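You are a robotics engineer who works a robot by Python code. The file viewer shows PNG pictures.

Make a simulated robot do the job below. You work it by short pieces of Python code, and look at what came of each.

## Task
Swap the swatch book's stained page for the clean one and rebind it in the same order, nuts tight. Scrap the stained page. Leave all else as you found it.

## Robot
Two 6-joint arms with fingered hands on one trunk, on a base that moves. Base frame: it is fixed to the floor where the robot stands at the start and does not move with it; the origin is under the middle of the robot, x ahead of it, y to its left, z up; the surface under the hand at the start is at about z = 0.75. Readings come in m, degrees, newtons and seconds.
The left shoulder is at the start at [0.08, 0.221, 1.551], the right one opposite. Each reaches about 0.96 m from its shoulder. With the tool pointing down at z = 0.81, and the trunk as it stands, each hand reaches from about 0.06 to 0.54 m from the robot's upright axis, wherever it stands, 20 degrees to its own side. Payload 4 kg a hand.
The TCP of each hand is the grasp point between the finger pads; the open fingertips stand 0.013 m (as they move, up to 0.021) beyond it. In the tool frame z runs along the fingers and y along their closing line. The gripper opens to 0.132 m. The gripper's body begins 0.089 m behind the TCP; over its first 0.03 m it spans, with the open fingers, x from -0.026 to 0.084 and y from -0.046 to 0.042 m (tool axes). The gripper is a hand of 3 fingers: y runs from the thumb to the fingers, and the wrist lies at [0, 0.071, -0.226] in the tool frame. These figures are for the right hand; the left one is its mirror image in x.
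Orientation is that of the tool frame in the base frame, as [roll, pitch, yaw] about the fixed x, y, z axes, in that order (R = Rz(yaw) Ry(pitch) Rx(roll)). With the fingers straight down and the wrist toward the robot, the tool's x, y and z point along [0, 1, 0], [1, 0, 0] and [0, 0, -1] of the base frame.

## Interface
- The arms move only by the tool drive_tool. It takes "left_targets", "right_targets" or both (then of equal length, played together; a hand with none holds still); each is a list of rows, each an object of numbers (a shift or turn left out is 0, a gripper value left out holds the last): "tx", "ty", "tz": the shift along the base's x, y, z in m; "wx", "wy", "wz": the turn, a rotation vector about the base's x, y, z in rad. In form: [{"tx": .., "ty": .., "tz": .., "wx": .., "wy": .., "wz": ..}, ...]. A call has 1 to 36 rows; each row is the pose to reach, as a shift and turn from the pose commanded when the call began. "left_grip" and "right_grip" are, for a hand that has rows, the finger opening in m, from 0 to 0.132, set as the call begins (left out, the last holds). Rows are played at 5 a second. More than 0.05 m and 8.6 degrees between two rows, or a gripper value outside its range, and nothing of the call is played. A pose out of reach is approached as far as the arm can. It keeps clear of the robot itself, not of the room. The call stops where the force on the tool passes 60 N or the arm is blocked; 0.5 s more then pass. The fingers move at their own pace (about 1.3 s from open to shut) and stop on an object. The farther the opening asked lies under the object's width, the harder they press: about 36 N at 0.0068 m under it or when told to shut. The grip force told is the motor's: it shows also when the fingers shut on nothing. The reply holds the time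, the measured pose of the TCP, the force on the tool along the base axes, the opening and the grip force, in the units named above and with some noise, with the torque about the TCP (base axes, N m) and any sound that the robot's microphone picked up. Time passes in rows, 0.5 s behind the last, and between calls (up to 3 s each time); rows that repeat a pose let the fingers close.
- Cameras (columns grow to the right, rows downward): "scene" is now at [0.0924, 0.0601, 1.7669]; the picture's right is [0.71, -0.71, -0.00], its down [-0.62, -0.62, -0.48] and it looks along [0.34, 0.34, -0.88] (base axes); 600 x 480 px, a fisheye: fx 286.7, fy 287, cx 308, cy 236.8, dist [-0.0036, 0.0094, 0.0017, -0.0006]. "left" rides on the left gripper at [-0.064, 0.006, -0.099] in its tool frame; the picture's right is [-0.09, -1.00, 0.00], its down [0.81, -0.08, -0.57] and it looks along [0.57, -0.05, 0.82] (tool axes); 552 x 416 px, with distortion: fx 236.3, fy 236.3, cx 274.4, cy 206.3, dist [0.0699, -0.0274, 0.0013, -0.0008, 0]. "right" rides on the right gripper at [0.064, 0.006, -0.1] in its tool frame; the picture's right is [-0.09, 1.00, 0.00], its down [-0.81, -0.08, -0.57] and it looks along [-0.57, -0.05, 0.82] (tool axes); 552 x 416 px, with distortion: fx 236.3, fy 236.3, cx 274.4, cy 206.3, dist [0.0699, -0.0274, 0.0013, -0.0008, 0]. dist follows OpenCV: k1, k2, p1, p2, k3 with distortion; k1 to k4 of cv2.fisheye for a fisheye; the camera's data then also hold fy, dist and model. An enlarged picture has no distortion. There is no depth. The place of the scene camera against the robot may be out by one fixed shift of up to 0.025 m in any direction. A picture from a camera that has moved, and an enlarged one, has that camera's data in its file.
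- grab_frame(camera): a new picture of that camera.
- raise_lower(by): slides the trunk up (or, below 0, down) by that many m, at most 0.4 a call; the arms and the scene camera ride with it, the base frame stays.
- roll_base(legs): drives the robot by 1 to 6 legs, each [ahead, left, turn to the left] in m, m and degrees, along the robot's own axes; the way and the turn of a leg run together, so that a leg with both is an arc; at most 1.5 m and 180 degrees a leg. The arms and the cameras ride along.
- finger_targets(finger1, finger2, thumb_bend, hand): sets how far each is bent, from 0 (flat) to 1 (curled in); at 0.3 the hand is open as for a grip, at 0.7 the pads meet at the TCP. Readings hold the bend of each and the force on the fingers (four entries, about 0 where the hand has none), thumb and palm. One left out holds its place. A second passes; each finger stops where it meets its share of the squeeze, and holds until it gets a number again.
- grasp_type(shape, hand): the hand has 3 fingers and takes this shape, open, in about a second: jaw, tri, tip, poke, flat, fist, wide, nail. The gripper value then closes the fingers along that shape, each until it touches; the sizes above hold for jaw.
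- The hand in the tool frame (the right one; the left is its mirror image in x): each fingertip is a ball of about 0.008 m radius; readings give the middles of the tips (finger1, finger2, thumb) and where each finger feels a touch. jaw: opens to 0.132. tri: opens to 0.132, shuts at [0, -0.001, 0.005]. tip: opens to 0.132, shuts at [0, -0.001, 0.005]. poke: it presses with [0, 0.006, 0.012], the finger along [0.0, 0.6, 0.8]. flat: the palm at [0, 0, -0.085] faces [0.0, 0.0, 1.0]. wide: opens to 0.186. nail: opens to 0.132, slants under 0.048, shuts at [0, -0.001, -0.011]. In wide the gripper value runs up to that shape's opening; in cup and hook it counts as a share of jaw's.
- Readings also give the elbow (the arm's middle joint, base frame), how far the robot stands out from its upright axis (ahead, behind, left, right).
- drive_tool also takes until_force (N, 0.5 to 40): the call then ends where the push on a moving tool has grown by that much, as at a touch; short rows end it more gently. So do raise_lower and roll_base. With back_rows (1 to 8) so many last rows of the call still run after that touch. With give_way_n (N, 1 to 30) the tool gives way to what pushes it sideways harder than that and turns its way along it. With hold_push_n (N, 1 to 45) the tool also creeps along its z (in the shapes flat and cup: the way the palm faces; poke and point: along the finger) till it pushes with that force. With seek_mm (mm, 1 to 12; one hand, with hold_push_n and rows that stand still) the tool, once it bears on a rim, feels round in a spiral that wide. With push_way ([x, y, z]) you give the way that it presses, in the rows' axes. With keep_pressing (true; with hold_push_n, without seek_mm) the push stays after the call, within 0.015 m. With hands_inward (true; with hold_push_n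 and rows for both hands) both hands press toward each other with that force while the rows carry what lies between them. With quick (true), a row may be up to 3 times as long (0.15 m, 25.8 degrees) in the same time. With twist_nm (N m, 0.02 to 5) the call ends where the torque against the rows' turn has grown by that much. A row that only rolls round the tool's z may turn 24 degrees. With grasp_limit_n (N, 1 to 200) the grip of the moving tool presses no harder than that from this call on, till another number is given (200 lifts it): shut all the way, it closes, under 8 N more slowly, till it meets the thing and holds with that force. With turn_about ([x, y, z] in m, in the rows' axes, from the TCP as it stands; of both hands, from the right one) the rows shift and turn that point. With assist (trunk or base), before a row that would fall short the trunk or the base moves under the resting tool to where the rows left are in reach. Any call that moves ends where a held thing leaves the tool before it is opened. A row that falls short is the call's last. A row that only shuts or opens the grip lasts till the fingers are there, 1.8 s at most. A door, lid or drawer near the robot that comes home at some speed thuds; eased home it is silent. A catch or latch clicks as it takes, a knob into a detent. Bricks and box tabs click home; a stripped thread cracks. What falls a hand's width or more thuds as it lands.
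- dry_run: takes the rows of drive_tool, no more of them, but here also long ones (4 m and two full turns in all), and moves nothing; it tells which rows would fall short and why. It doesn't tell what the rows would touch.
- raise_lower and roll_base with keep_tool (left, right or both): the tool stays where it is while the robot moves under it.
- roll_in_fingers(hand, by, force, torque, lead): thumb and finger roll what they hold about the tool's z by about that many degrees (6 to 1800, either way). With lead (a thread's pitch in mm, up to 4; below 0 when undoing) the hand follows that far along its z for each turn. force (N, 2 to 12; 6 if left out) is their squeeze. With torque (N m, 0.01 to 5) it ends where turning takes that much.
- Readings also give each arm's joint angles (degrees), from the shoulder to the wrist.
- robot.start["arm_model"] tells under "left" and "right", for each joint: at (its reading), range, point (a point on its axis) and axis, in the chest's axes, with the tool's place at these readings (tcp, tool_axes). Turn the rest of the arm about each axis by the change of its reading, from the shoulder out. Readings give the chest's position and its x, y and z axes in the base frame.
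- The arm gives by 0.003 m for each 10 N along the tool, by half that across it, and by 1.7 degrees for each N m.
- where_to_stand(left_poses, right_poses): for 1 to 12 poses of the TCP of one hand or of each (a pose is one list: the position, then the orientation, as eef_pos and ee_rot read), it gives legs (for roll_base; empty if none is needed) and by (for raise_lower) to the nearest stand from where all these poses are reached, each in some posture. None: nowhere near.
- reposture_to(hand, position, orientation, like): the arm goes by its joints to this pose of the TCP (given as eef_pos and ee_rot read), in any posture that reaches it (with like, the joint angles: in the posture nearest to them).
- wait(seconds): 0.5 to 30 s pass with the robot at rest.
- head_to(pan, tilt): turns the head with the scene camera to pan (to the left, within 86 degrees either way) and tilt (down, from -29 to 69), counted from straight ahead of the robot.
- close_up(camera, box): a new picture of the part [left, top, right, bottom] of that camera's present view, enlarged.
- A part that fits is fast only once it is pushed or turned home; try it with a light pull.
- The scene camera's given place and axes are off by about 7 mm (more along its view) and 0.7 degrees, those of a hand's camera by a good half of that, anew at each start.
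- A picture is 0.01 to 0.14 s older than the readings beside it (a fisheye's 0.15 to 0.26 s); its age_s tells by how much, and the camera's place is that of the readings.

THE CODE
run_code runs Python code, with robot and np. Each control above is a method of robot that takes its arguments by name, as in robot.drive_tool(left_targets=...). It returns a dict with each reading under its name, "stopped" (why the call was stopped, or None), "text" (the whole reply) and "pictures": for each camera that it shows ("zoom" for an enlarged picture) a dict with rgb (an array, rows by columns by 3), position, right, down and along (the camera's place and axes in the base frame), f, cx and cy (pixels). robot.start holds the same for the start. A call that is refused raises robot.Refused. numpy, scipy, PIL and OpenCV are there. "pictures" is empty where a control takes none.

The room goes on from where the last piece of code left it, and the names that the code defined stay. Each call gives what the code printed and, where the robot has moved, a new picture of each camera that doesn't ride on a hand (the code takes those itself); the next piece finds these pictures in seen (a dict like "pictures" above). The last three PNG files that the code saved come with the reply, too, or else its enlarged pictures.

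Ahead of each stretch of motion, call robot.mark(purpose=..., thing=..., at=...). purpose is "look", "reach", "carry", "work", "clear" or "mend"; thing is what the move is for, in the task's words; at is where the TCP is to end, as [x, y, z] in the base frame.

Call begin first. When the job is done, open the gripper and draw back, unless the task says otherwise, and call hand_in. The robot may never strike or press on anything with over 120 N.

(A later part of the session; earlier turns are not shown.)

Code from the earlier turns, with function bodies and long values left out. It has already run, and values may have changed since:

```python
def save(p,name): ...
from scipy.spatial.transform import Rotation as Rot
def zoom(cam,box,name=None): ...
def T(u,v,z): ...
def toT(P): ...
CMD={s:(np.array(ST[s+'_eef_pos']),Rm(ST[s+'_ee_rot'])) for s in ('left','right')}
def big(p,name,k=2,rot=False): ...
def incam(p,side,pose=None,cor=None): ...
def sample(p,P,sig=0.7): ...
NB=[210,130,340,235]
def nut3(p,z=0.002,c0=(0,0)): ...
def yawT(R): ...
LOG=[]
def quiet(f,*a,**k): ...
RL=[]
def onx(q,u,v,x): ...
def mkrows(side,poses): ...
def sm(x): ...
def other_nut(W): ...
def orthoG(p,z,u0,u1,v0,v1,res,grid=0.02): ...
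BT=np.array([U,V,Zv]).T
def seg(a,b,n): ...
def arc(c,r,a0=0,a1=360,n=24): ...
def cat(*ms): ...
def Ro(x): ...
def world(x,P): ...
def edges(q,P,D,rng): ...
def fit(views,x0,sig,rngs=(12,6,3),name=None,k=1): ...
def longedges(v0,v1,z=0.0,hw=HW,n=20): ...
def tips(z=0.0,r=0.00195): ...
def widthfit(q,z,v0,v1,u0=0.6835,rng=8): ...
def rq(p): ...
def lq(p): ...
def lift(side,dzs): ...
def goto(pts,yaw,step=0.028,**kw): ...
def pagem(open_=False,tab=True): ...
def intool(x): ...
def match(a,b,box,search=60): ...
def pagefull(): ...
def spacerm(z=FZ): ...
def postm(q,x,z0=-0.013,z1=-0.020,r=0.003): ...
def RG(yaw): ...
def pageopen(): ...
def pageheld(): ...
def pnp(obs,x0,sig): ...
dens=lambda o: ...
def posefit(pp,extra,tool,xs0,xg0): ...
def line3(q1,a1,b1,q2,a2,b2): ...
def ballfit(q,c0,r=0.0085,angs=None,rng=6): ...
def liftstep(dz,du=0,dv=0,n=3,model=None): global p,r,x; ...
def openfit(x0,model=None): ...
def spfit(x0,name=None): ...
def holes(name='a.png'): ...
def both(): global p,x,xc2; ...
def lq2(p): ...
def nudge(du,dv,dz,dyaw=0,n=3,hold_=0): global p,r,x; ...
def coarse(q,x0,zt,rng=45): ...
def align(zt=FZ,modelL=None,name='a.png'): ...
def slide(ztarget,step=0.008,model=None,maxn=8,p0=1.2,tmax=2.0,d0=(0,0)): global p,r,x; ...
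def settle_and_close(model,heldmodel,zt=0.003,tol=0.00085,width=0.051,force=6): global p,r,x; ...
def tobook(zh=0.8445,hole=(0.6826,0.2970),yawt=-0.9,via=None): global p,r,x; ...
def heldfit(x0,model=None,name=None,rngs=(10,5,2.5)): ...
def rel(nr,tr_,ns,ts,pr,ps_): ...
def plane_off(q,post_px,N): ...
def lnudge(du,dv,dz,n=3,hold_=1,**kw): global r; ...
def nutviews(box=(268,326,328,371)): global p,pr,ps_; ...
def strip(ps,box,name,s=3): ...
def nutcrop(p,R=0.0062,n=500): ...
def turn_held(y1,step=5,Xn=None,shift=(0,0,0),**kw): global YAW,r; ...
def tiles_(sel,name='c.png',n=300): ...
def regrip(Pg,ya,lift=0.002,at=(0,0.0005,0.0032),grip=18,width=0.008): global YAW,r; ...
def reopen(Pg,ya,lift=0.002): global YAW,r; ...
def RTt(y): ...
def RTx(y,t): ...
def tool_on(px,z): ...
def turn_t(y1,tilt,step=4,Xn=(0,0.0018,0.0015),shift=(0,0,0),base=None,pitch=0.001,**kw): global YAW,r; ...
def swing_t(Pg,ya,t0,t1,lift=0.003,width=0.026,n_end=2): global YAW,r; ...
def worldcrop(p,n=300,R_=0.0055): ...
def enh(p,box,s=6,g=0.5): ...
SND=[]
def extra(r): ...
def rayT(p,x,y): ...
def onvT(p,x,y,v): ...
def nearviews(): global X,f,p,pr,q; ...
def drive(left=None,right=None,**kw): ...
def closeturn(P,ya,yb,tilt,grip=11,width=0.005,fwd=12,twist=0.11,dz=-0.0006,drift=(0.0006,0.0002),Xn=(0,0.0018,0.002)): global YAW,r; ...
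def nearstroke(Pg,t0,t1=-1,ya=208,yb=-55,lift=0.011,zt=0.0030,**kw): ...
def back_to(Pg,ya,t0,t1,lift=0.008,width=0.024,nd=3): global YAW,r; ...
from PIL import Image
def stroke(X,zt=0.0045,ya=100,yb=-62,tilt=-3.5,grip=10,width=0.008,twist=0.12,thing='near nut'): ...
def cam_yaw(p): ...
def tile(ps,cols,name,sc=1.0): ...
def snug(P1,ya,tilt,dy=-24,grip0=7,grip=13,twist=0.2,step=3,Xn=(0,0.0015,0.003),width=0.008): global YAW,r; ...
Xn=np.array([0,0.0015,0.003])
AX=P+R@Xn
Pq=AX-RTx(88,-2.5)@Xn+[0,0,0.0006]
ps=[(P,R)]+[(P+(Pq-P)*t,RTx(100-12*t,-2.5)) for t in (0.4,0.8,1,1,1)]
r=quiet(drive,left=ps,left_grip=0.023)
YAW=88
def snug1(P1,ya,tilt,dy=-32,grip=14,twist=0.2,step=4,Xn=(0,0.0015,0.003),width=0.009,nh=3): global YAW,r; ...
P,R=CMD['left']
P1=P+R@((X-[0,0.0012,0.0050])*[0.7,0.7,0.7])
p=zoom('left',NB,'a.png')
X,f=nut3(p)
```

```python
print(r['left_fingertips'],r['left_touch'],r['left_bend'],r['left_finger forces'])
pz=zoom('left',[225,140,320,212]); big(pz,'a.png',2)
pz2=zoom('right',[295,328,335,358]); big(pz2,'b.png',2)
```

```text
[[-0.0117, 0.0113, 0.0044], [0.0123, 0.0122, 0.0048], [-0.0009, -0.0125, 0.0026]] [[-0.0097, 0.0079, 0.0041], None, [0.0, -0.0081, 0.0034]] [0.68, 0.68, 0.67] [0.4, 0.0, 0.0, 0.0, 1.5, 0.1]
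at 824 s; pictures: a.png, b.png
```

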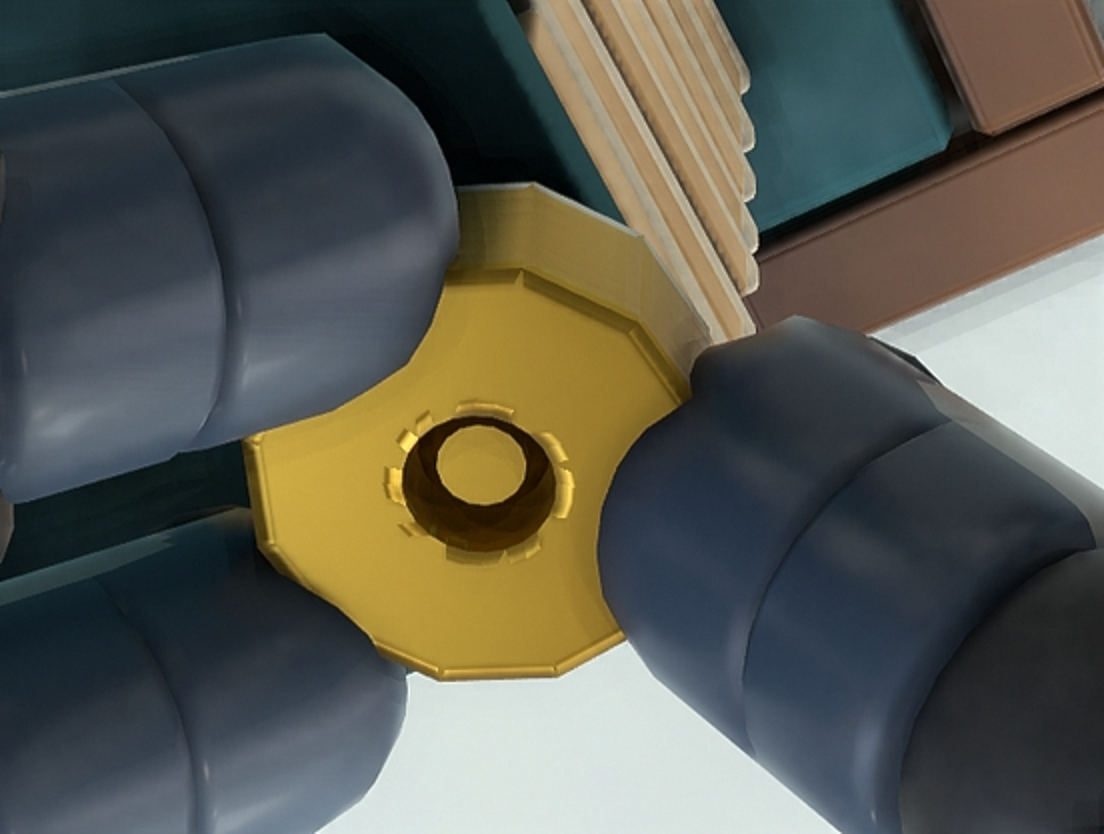

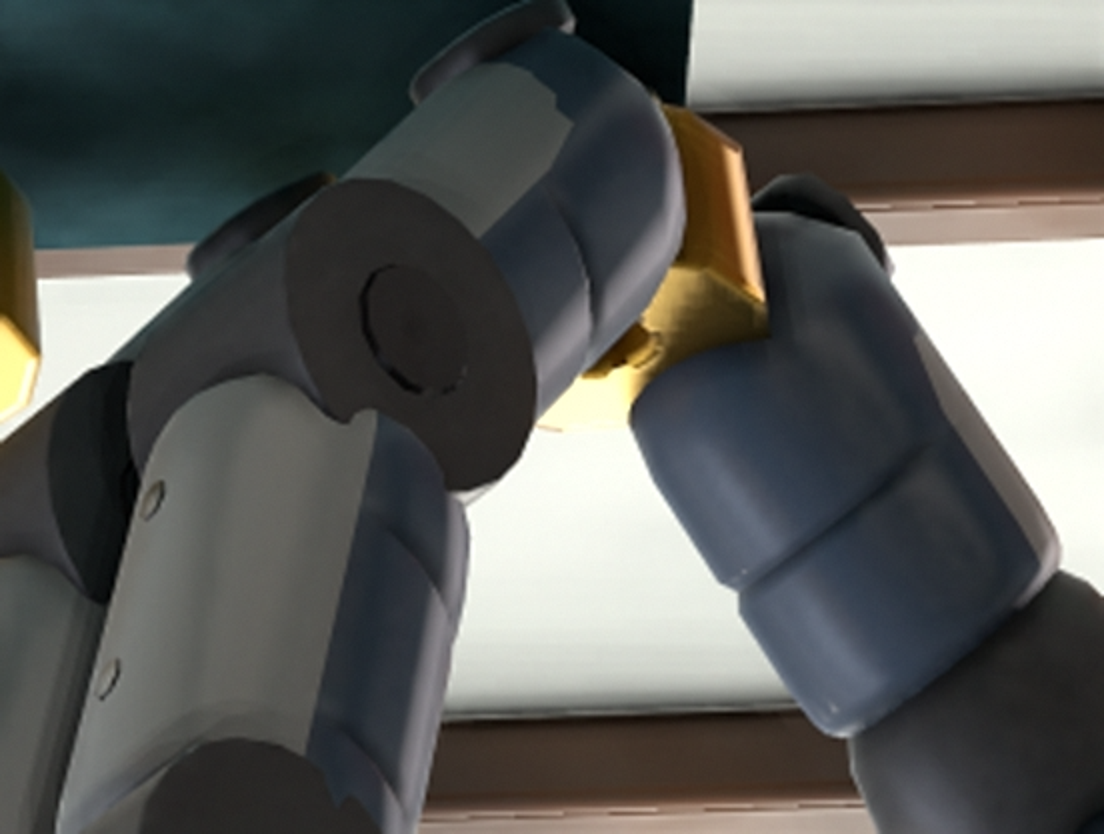

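```python
def reopen(Pq,ya,tilt,width=0.023,t0=None):
    global r,YAW
    P,R=CMD['left']; y0=YAW; n=max(3,int(np.ceil(abs(ya-y0)/14))); t0=tilt if t0 is None else t0
    ps=[(P,R)]*2+[(P+(Pq-P)*t,RTx(y0+(ya-y0)*t,t0+(tilt-t0)*t)) for t in list(0.5*np.arange(1,n+1)/n+0.5*sm(np.arange(1,n+1)/n))+[1,1]]
    r=quiet(drive,left=ps,left_grip=width,quick=True); YAW=ya
    p=zoom('left',NB); X,f=nut3(p); LOG.append((toT(Pq+RTx(ya,tilt)@X),p))
    ym=yawT(Rot.from_euler('xyz',r['left_ee_rot'],degrees=True).as_matrix())
    print(r['t'],r['stopped'],toT(r['left_eef_pos']),'F',r.get('left_mean force'),'ff',r['left_finger forces'],r.get('left_touch'),'nut',X*1e3,'ph-yaw %.1f'%((f['ph']-ym)%30),'mad %.3f'%f['mad'])
    return X,f
Pq=T(0.6612,0.2990,0.8420)
robot.mark(purpose='mend',thing='near nut',at=[float(x) for x in Pq])
X,f=reopen(Pq,90,-2.5,width=0.022)
save(LOG[-1][1],'a.png')
Image.fromarray(np.hstack([worldcrop(q) for W,q in [l for l in LOG if l[0] is not None][-4:]])).save('c.png')
```

```text
826.4 None [0.6609 0.2985 0.8424] F [0.15, -0.35, 0.07] ff [0.0, 0.0, 0.1, 0.0, 0.1, 0.0] None nut [-1.2809  2.6621  5.1267] ph-yaw 10.3 mad 0.067
at 826 s; pictures: scene, a.png, c.png
```

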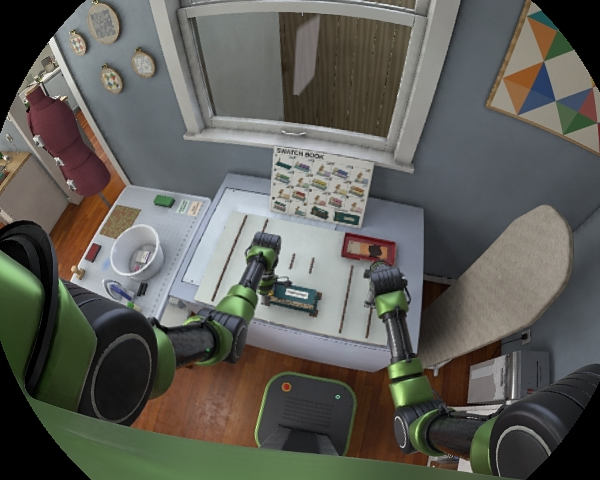

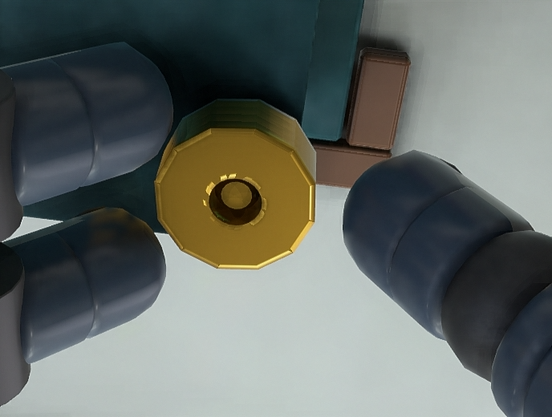

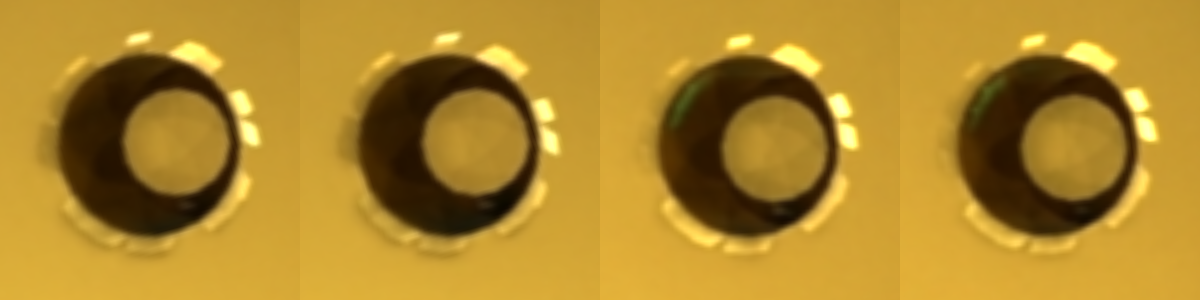

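```python
def ang():
    p=zoom('left',NB); X,f=nut3(p); qq=f['q']
    Rc=np.stack([p['right'],p['down'],p['along']],1); Rq=np.stack([qq['right'],qq['down'],qq['along']],1); y=yawT(Rc@Rq.T)
    return p,X,(f['ph']-y)%30,f['mad']
cs=[]
for k in range(3):
    p,X,a_,m_=ang(); print(X*1e3,'%.1f %.3f'%(a_,m_)); cs.append(worldcrop(p))
    if k<2:
        r=robot.wait(seconds=6); print(r['t'],r['left_finger forces'],r.get('left_touch'))
Image.fromarray(np.hstack(cs)).save('c.png')
```

```text
[-0.8708  2.6376  5.6913] 10.4 0.074
832.4 [0.1, 0.1, 0.1, 0.0, 0.1, 0.1] None
[-1.3783  2.401   4.8995] 10.4 0.080
838.4 [0.0, 0.0, 0.1, 0.0, 0.1, 0.0] None
[-1.4219  2.4068  4.8303] 10.4 0.079
at 838 s; pictures: scene, c.png
```

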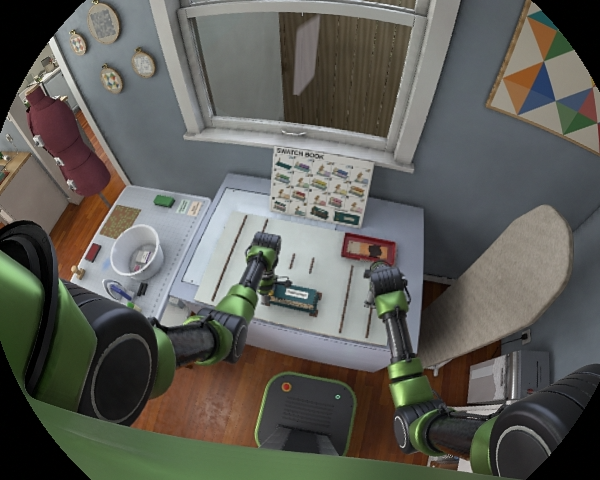

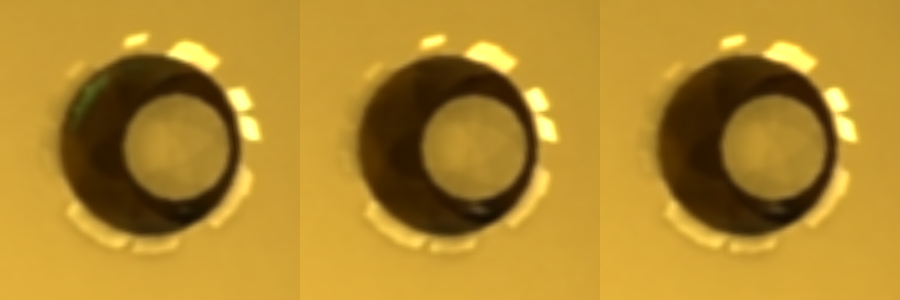

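```python
P,R=CMD['left']
P1=P+R@((X-[0,0.0012,0.0046])*[0.7,0.7,0.7]); print(toT(P1))
robot.mark(purpose='work',thing='near nut',at=[float(x) for x in P1])
snug1(P1,90,-2.5,dy=-48,grip=13,twist=0.22,step=8,width=0.008,nh=1)
print(r['left_fingertips'])
p=zoom('left',NB,'a.png'); X,f=nut3(p); print(X*1e3,(f['ph']-YAW)%30,f['mad']); LOG.append((None,p))
p2=zoom('right',[262,225,362,365],'b.png')
```

```text
[0.6621 0.298  0.8419]
turned to 42.0 t 840.3 None read [0.6621 0.2996 0.8419] F [-1.5, 1.1, -0.7] M [-0.01, 0.02, 0.05] w 0.0097 gf 9.0 ff [2.5, 1.5, 0.0, 0.0, 4.2, 0.1] touch [[-0.0103, 0.0091, 0.0047], [0.0062, 0.0065, 0.0033], [0.0008, -0.0079, 0.004]] []
[[-0.0126, 0.0123, 0.005], [0.0119, 0.0089, 0.0028], [0.0006, -0.0124, 0.0025]]
[-0.883   2.3533  5.1766] 10.43357520075309 0.36703624456675776
at 840 s; pictures: scene, a.png, b.png
```

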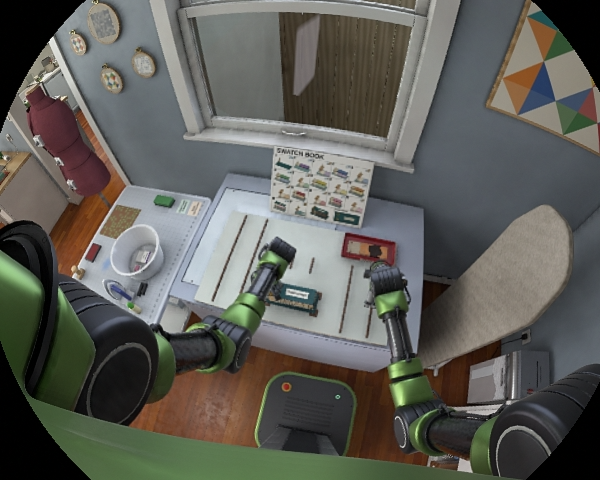

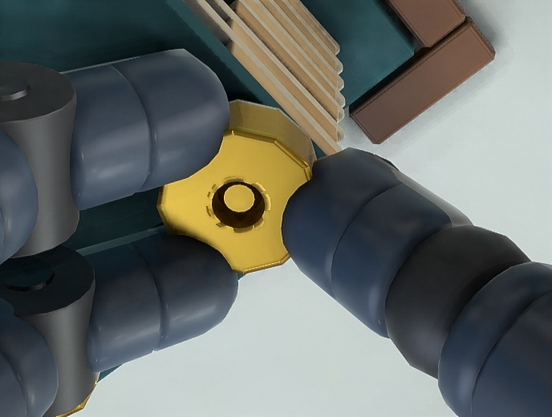

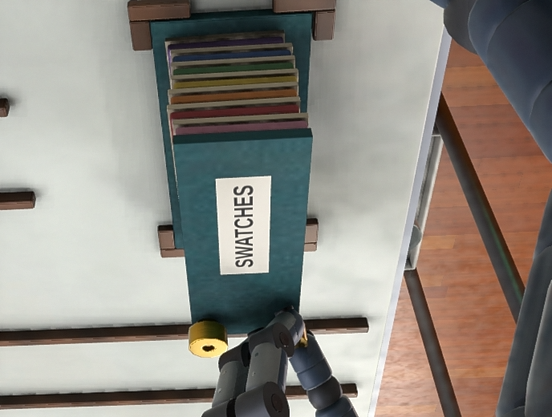

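```python
from PIL import ImageDraw
ims=[]
for i,(W,q) in enumerate(LOG):
    im=Image.fromarray(q['rgb'][60:360,90:420]).resize((165,150)); d=ImageDraw.Draw(im)
    X_=q['position']
    Rc=np.stack([q['right'],q['down'],q['along']],1); Rq=np.array([[-0.0923,0.8151,0.572],[-0.9957,-0.0758,-0.0528],[0.0003,-0.5744,0.8186]]); Rt=Rc@Rq.T
    tcp=toT(q['position']-Rt@np.array([-0.064,0.006,-0.099]))
    d.rectangle([0,0,165,12],fill='white'); d.text((2,0),'%d %s y%.0f u%.3f z%.4f'%(i,'H' if W is None else 'o',yawT(Rt),tcp[0],tcp[2]),fill='red'); ims.append(np.array(im))
while len(ims)%10: ims.append(np.zeros_like(ims[0]))
G_=np.vstack([np.hstack(ims[i:i+10]) for i in range(0,len(ims),10)])
Image.fromarray(G_[:750]).save('a.png'); Image.fromarray(G_[750:]).save('b.png')
```

```text
at 840 s; pictures: a.png, b.png
```

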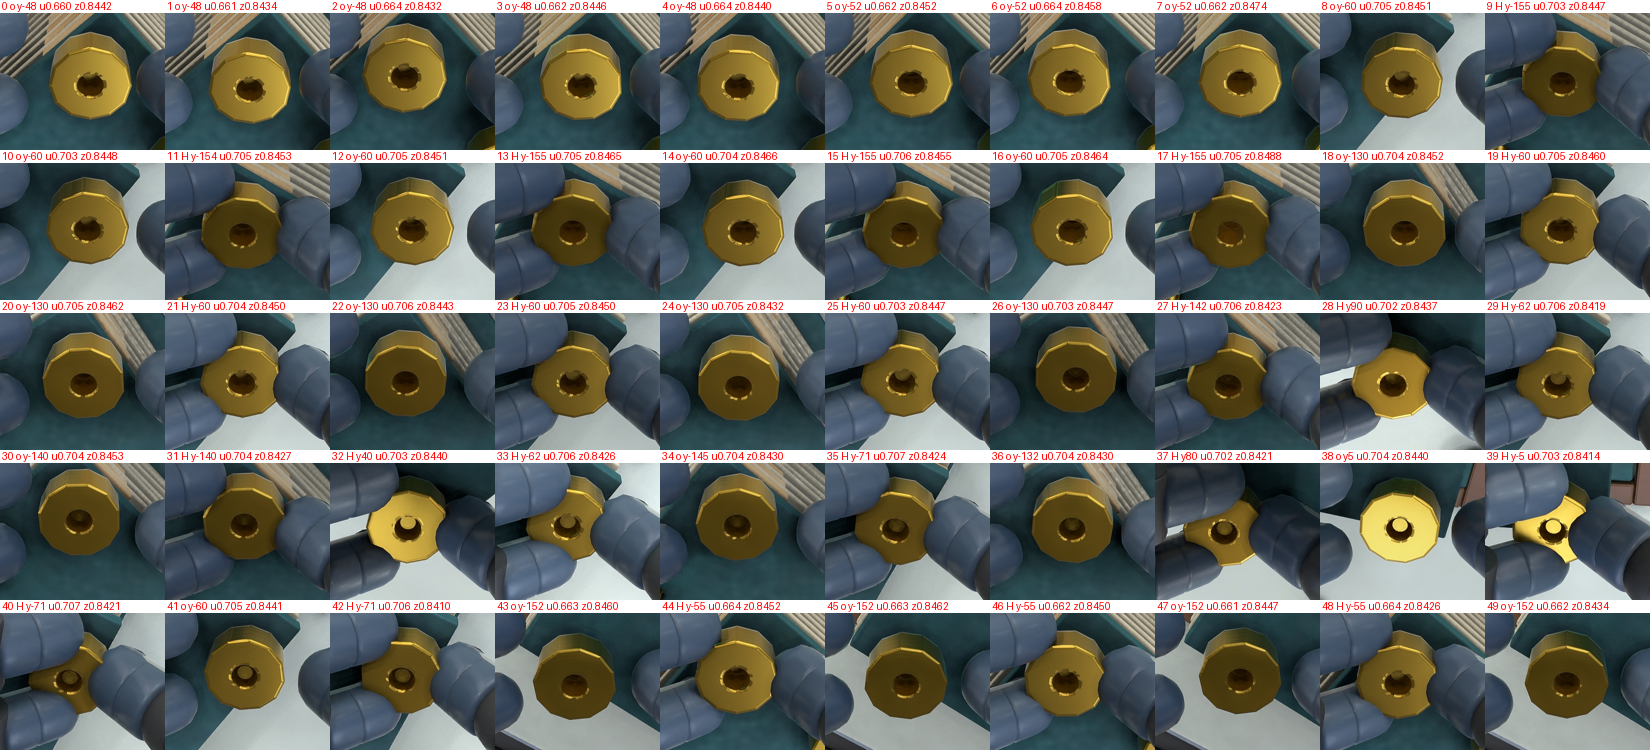

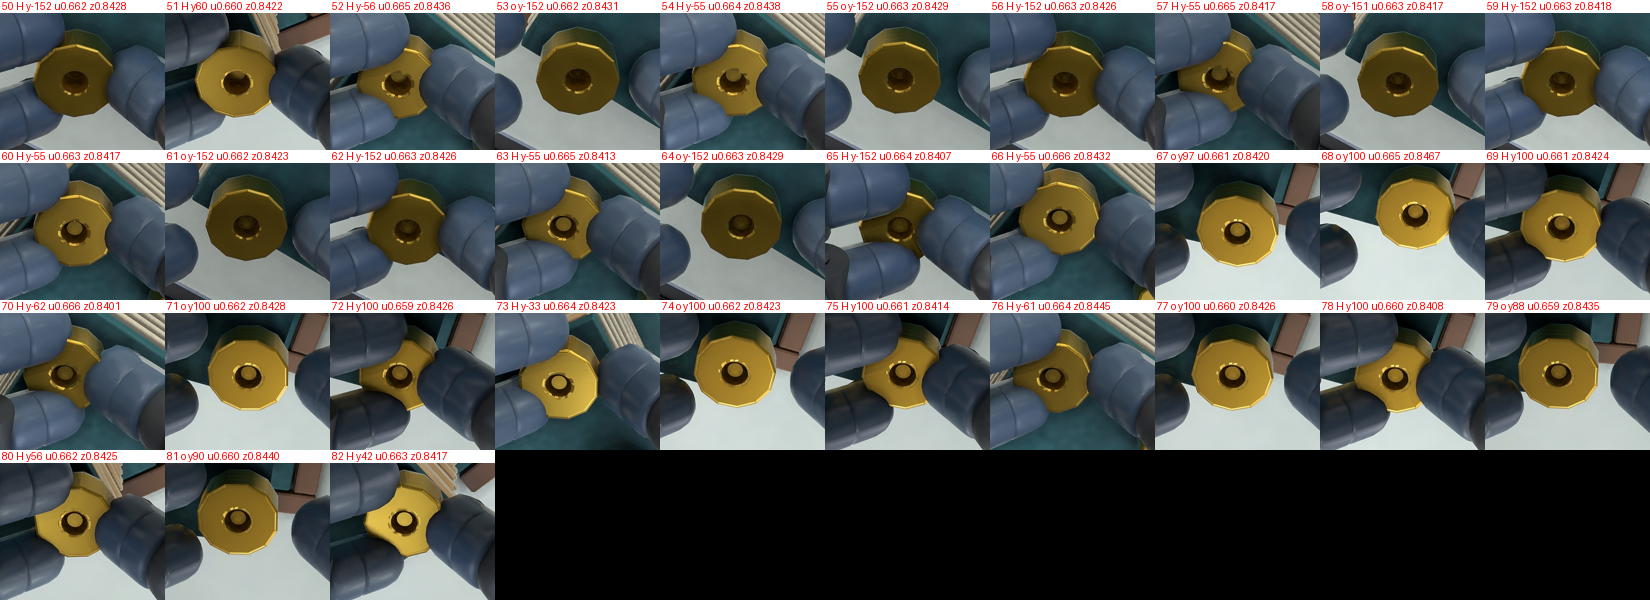

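```python
def borecrop(p,n=300,R_=0.0055,z=0.005):
    # like worldcrop, but centred on the dark bore only (works while held)
    q=incam(p,'left'); g=np.arange(-0.006,0.0061,0.0001); th=np.linspace(0,2*np.pi,36,endpoint=False)
    G=np.stack(np.meshgrid(g,g+0.002,indexing='ij'),-1).reshape(-1,2)
    def ring(r_): return sample(q,np.concatenate([G[:,None,:]+r_*np.stack([np.cos(th),np.sin(th)],-1)[None],np.full((len(G),36,1),z)],-1))[...,0]
    a=ring(0.0038); b=ring(0.0029); c=G[np.argmax(np.minimum(a,np.median(a,axis=1,keepdims=True)).mean(1)-b.mean(1))]
    Rc=np.stack([p['right'],p['down'],p['along']],1); Rq=np.stack([q['right'],q['down'],q['along']],1); Rt=Rc@Rq.T
    gg=np.linspace(R_,-R_,n); W=gg[:,None,None]*(BT[:,0])[None,None,:]+gg[None,:,None]*(BT[:,1])[None,None,:]
    s=sample(q,np.r_[c,z]+W@Rt); s=s/np.percentile(s,70)*170
    return np.clip(s,0,255).astype(np.uint8)
pb=zoom('left',NB)
P,R=CMD['left']; Xn=np.array([0,0.0015,0.003]); AX=P+R@Xn
robot.mark(purpose='work',thing='near nut',at=[float(x) for x in P])
ps=[(AX-RTx(y,-2.5)@Xn,RTx(y,-2.5)) for y in YAW+np.arange(1,7)*4.0]
r=quiet(drive,left=ps,twist_nm=0.08); YAW=YAW+24 if not r['stopped'] else (yawT(CMD['left'][1])+90)%360-90
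print(YAW,r['t'],r['stopped'],'F',r['left_wrist_force'],'M',r['left_ft_torque'],'w',r['left_grip_width'],'gf',r['left_finger_force'],'ff',r['left_finger forces'],r['left_fingertips'],r.get('left_touch'))
pa=zoom('left',NB,'a.png'); LOG.append((None,pa))
Image.fromarray(np.hstack([borecrop(LOG[81][1]),borecrop(LOG[82][1]),borecrop(pb),borecrop(pa)])).save('c.png')
```

```text
66.0 842.1 None F [-1.0, -1.2, -0.5] M [0.04, 0.03, -0.05] w 0.0085 gf 5.5 ff [4.2, 2.0, 0.0, 0.0, 3.8, 0.0] [[-0.0119, 0.0105, 0.0048], [0.0121, 0.011, 0.0039], [0.0006, -0.0124, 0.0025]] [[-0.0087, 0.0082, 0.0054], [0.0075, 0.0077, 0.0043], [-0.0002, -0.007, 0.0039]]
at 842 s; pictures: scene, a.png, c.png
```

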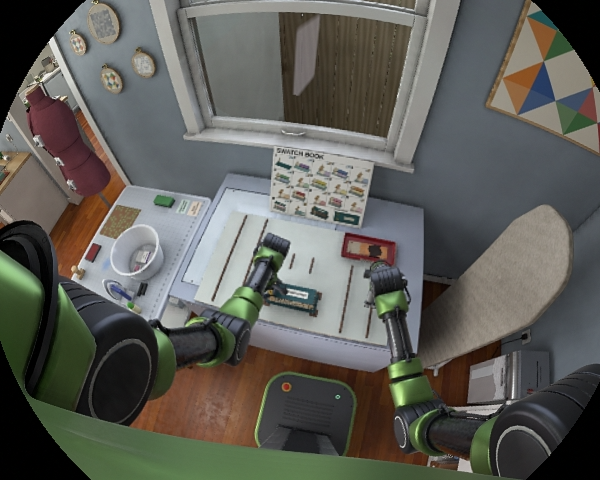

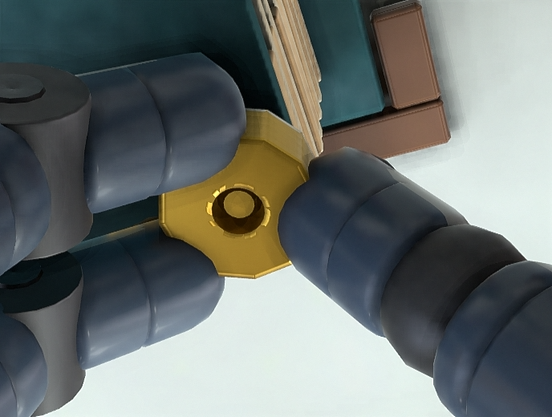

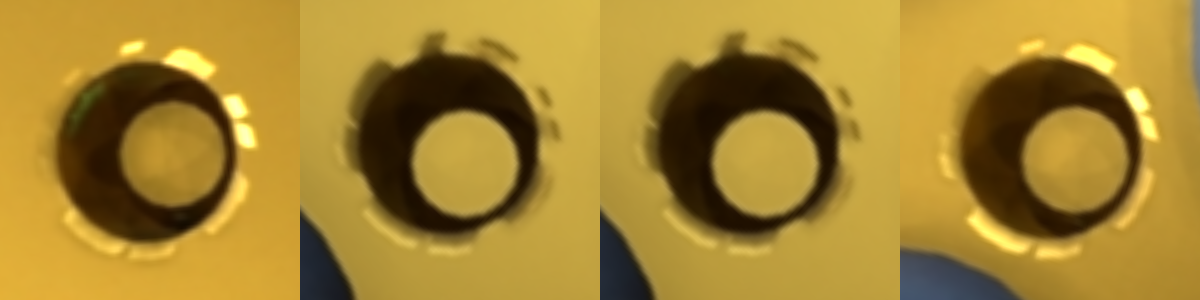

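```python
def brisk(P1,ya,yb,tilt,grip=14,width=0.007,twist=0.2,step=17,drift=(0,0),Xn=(0,0.0015,0.003),nh=1):
    global r,YAW
    R=RTx(ya,tilt); Xn=np.array(Xn); AX=P1+R@Xn; n=int(np.ceil(abs(yb-ya)/step)); ts=[0]*nh+list(np.arange(1,n+1)/n)
    ps=[(AX+T(drift[0],drift[1],0)*t-RTx(ya+(yb-ya)*t,tilt)@Xn,RTx(ya+(yb-ya)*t,tilt)) for t in ts]
    r=quiet(drive,left=ps,left_grip=width,grasp_limit_n=grip,twist_nm=twist,quick=True); YAW=yb if not r['stopped'] else (yawT(CMD['left'][1])+90)%360-90
    print('turned to %.1f t'%YAW,r['t'],r['stopped'],'read',toT(r['left_eef_pos']),'F',r['left_wrist_force'],'M',r['left_ft_torque'],'w',r['left_grip_width'],'gf',r['left_finger_force'],'ff',r['left_finger forces'],'tips',r['left_fingertips'],'touch',r.get('left_touch'),SND)
P,R=CMD['left']
robot.mark(purpose='work',thing='near nut',at=[float(x) for x in P])
brisk(P,66,-24,-2.5,width=0.0065,step=18,drift=(-0.001,0),nh=1)
pc=zoom('left',NB,'a.png'); LOG.append((None,pc))
Image.fromarray(np.hstack([borecrop(LOG[77][1]),borecrop(LOG[81][1]),borecrop(pa),borecrop(pc)])).save('c.png')
p2=zoom('right',[262,225,362,365],'b.png')
```

```text
turned to -24.0 t 844.0 None read [0.6634 0.2984 0.8427] F [2.5, -0.1, -0.1] M [-0.02, 0.0, 0.03] w 0.006 gf 1.7 ff [3.0, 3.6, 0.0, 0.0, 2.0, 0.0] tips [[-0.0116, 0.0139, 0.0056], [0.012, 0.0073, 0.0031], [0.0002, -0.0099, 0.0034]] touch [[-0.0101, 0.0115, 0.0063], [0.0053, 0.0051, 0.0033], [-0.0014, -0.0054, 0.0038]] []
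at 844 s; pictures: scene, a.png, c.png, b.png
```

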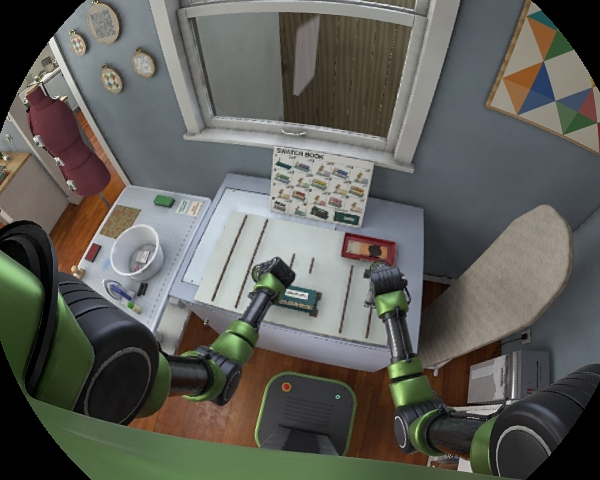

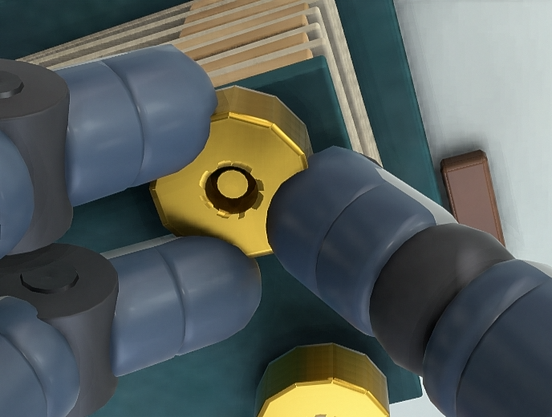

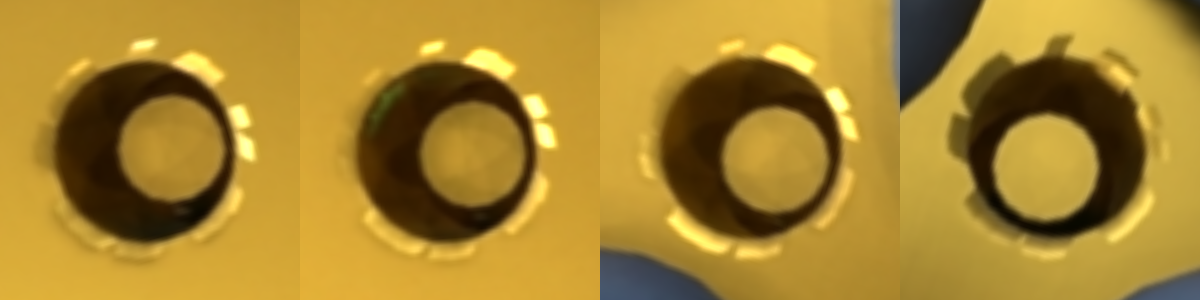

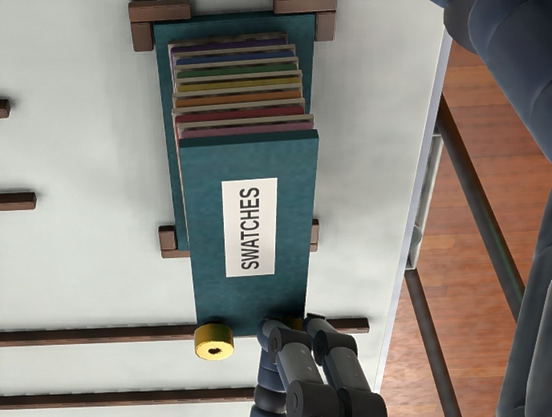

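```python
def hop(Pg,ya,t0,t1,lift=0.016,width=0.023,step=18):
    global YAW,r
    P,R=CMD['left']; y0=YAW; zt=max(P[2],Pg[2])+lift
    out=[(P,R)]*2+[(np.r_[P[:2],P[2]+(zt-P[2])*f_],RTx(y0+np.sign(ya-y0)*d_,t0)) for f_,d_ in ((0.35,0),(0.8,4))]
    y1=y0+np.sign(ya-y0)*4; n=max(4,int(np.ceil(abs(ya-y1)/step))+1); s=np.linspace(0,1,n+1)[1:]; s=0.55*s+0.45*sm(s)
    for t in s:
        Pp=P+(Pg-P)*sm(t/0.8); Pp[2]=zt-0.25*lift*sm((t-0.8)/0.2); out.append((Pp,RTx(y1+(ya-y1)*t,t0+(t1-t0)*t)))
    z0=out[-1][0][2]
    for f_ in [0.4,0.72,0.92,1,1]: out.append((np.r_[Pg[:2],z0+(Pg[2]-z0)*f_],out[-1][1]))
    r=quiet(drive,left=out,left_grip=width,quick=True); YAW=ya if not r['stopped'] else (yawT(CMD['left'][1])+90)%360-90
    p,X,a_,m_=ang(); P,R=CMD['left']; W=toT(P+R@X); LOG.append((W,p)); RL.append(zoom('right',[278,322,334,362]))
    print(r['t'],'free: nut tool',X*1e3,'world',W,'ph-yaw %.1f mad %.3f'%(a_,m_),'F',r.get('left_mean force') or r['left_wrist_force'],'read',toT(r['left_eef_pos']),r['stopped'],r['left_finger forces'],r.get('left_touch'))
    return X
print([(i,np.round(l[0],4)) for i,l in enumerate(LOG[18:43],18) if l[0] is not None])
Pg=T(0.7037,0.2968,0.8440)
robot.mark(purpose='reach',thing='far nut',at=[float(x) for x in Pg])
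X=hop(Pg,198,-2.5,0)
save(LOG[-1][1],'a.png'); save(RL[-1],'b.png')
Image.fromarray(np.hstack([worldcrop(LOG[41][1]),worldcrop(LOG[-1][1])])).save('c.png')
```

```text
[(18, array([0.7036, 0.297 , 0.8444])), (20, array([0.7033, 0.296 , 0.8435])), (22, array([0.702 , 0.2969, 0.8428])), (24, array([0.701 , 0.296 , 0.8425])), (26, array([0.7029, 0.2961, 0.8412])), (30, array([0.704 , 0.2988, 0.8387])), (34, array([0.7034, 0.2993, 0.8378])), (36, array([0.7032, 0.2975, 0.8389])), (38, array([0.704 , 0.2972, 0.8387])), (41, array([0.7034, 0.2965, 0.8361]))]
849.6 free: nut tool [ 0.9117 -0.1551  7.4733] world [0.7029 0.2964 0.8365] ph-yaw 25.0 mad 0.013 F [0.0, 0.2, 0.0] read [0.7039 0.2977 0.8453] None [0.0, 0.0, 0.1, 0.0, 0.0, 0.0] None
at 850 s; pictures: scene, a.png, b.png, c.png
```

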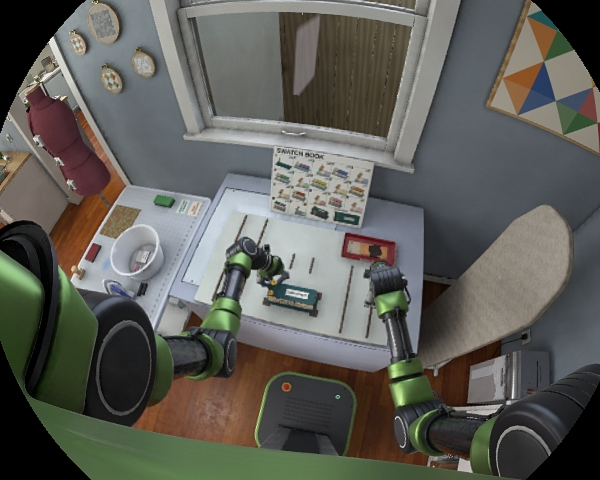

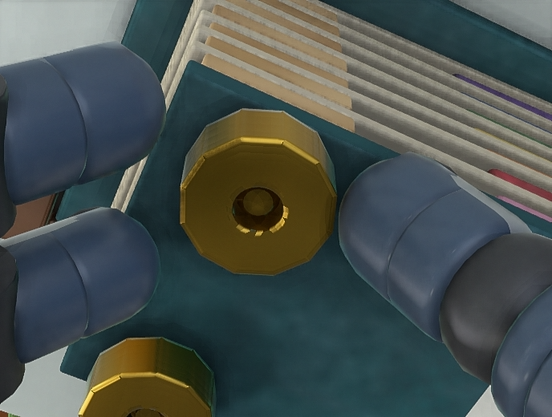

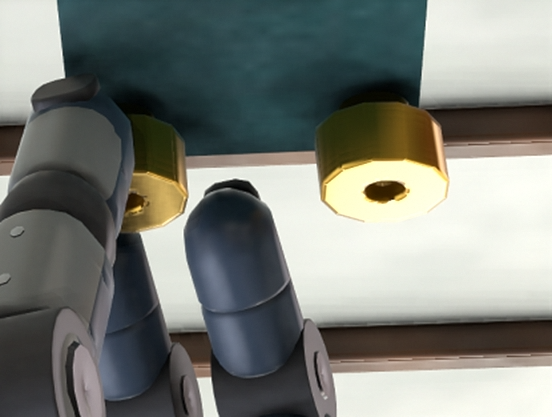

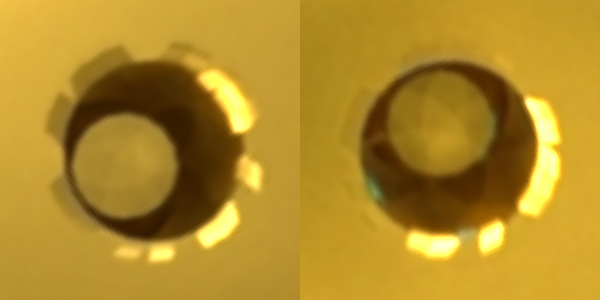

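```python
P,R=CMD['left']
P1=P+R@((X-[0,0.001,0.0050])*[0.7,0.7,0.85]); print(toT(P1))
robot.mark(purpose='work',thing='far nut',at=[float(x) for x in P1])
ok=closeturn(P1,198,-62,0,grip=11,width=0.0075,fwd=14,twist=0.18,dz=0.0,drift=(-0.001,0.0),Xn=(0,0.0015,0.003))
print(r['left_finger forces'])
save(LOG[-1][1],'a.png')
p2=zoom('right',[262,225,362,365],'b.png')
Image.fromarray(np.hstack([borecrop(LOG[-3][1]),borecrop(LOG[-2][1]),borecrop(LOG[-1][1])])).save('c.png')
```

```text
[0.7033 0.2958 0.8419]
  closed: nut [-0.3  0.9  4.3] read [0.7022 0.2965 0.8432] F [2.7, -1.2, -0.6] Mz 0.0 w 0.0141 gf 9.8 touch z [0.0045, 0.0038, 0.004]
  turned to -62 None read [0.7053 0.3015 0.8434] F [5.5, 7.4, 3.9] Mz 0.08 w 0.0005 gf 0.4 tips [[-0.0118, 0.0098, 0.0058], [0.0122, -0.0071, -0.0025], [0.0, -0.0099, 0.0046]] touch z [0.0061, 0.0035, 0.0036] t 855.6 []
[2.1, 9.4, 0.1, 0.0, 1.1, 0.0]
at 856 s; pictures: scene, a.png, b.png, c.png
```

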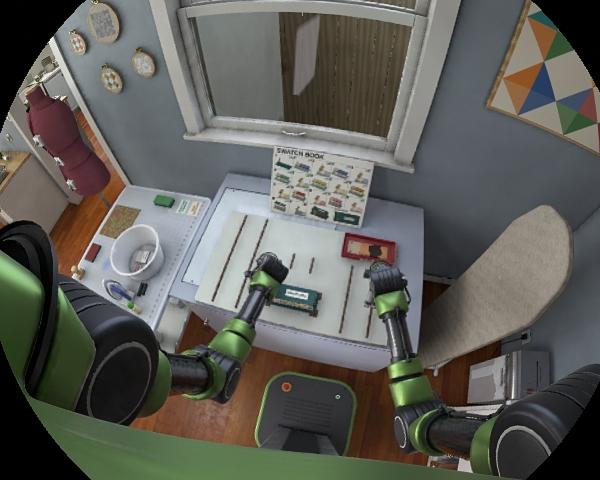

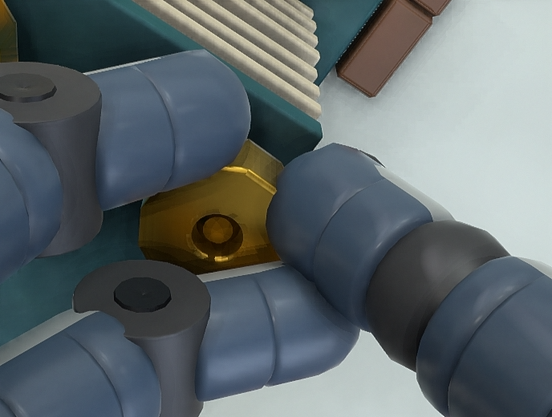

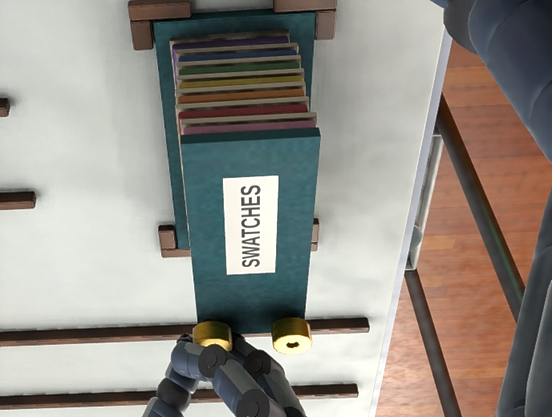

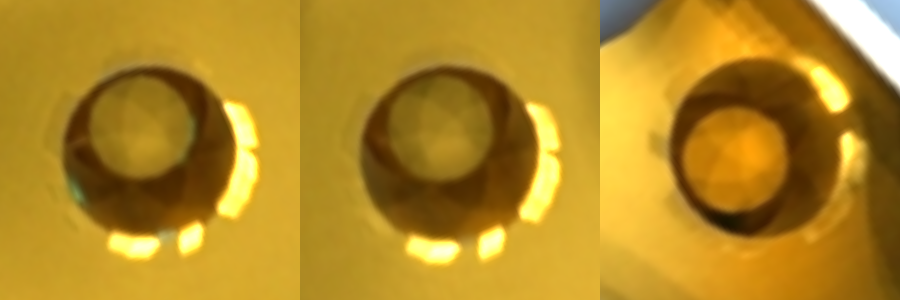

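```python
print(r['left_bend'],r['left_touch'],r['left_fingertips'],r['left_ft_torque'])
p2=zoom('right',[280,325,320,355]); big(p2,'b.png',2)
p3=zoom('left',[190,120,370,255]); big(p3,'a.png',2)
```

```text
[0.69, 0.78, 0.7] [[-0.006, 0.0068, 0.0061], [0.0093, -0.0041, 0.0035], [0.0028, -0.0062, 0.0036]] [[-0.0118, 0.0098, 0.0058], [0.0122, -0.0071, -0.0025], [0.0, -0.0099, 0.0046]] [-0.01, 0.0, 0.08]
at 856 s; pictures: b.png, a.png
```

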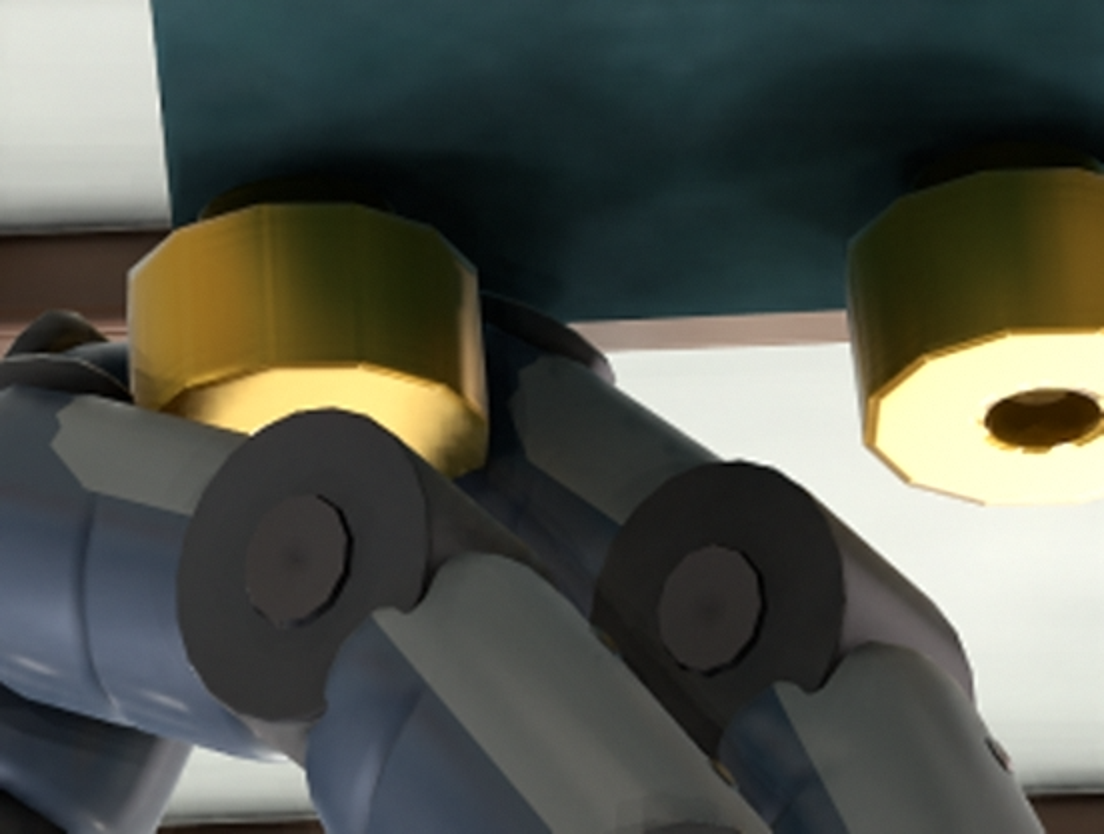

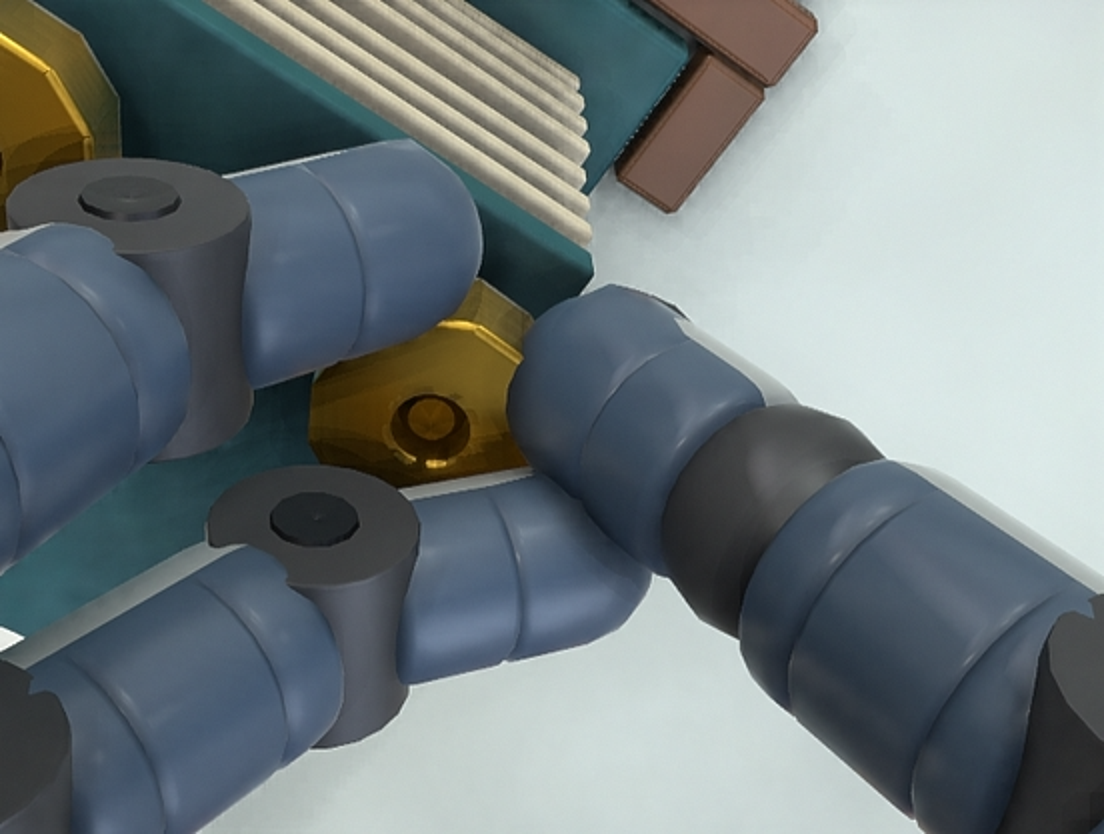

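```python
P,R=CMD['left']
robot.mark(purpose='mend',thing='far nut',at=[float(x) for x in P+[0,0,0.014]])
r=robot.finger_targets(finger1=0.645,finger2=0.785,thumb_bend=0.645,hand='left')
print(r['t'],r['stopped'],toT(r['left_eef_pos']),r['left_wrist_force'],r['left_bend'],r['left_finger forces'],r.get('left_touch'))
p2=zoom('right',[262,225,362,365],'b.png'); p3=zoom('left',NB,'a.png')
```

```text
857.0 None [0.7048 0.2981 0.8429] [2.8, 2.4, 3.0] [0.65, 0.78, 0.63] [4.5, 0.0, 0.1, 0.1, 0.0, 0.1] [[-0.0137, 0.0301, 0.0017], None, None]
at 857 s; pictures: scene, b.png, a.png
```

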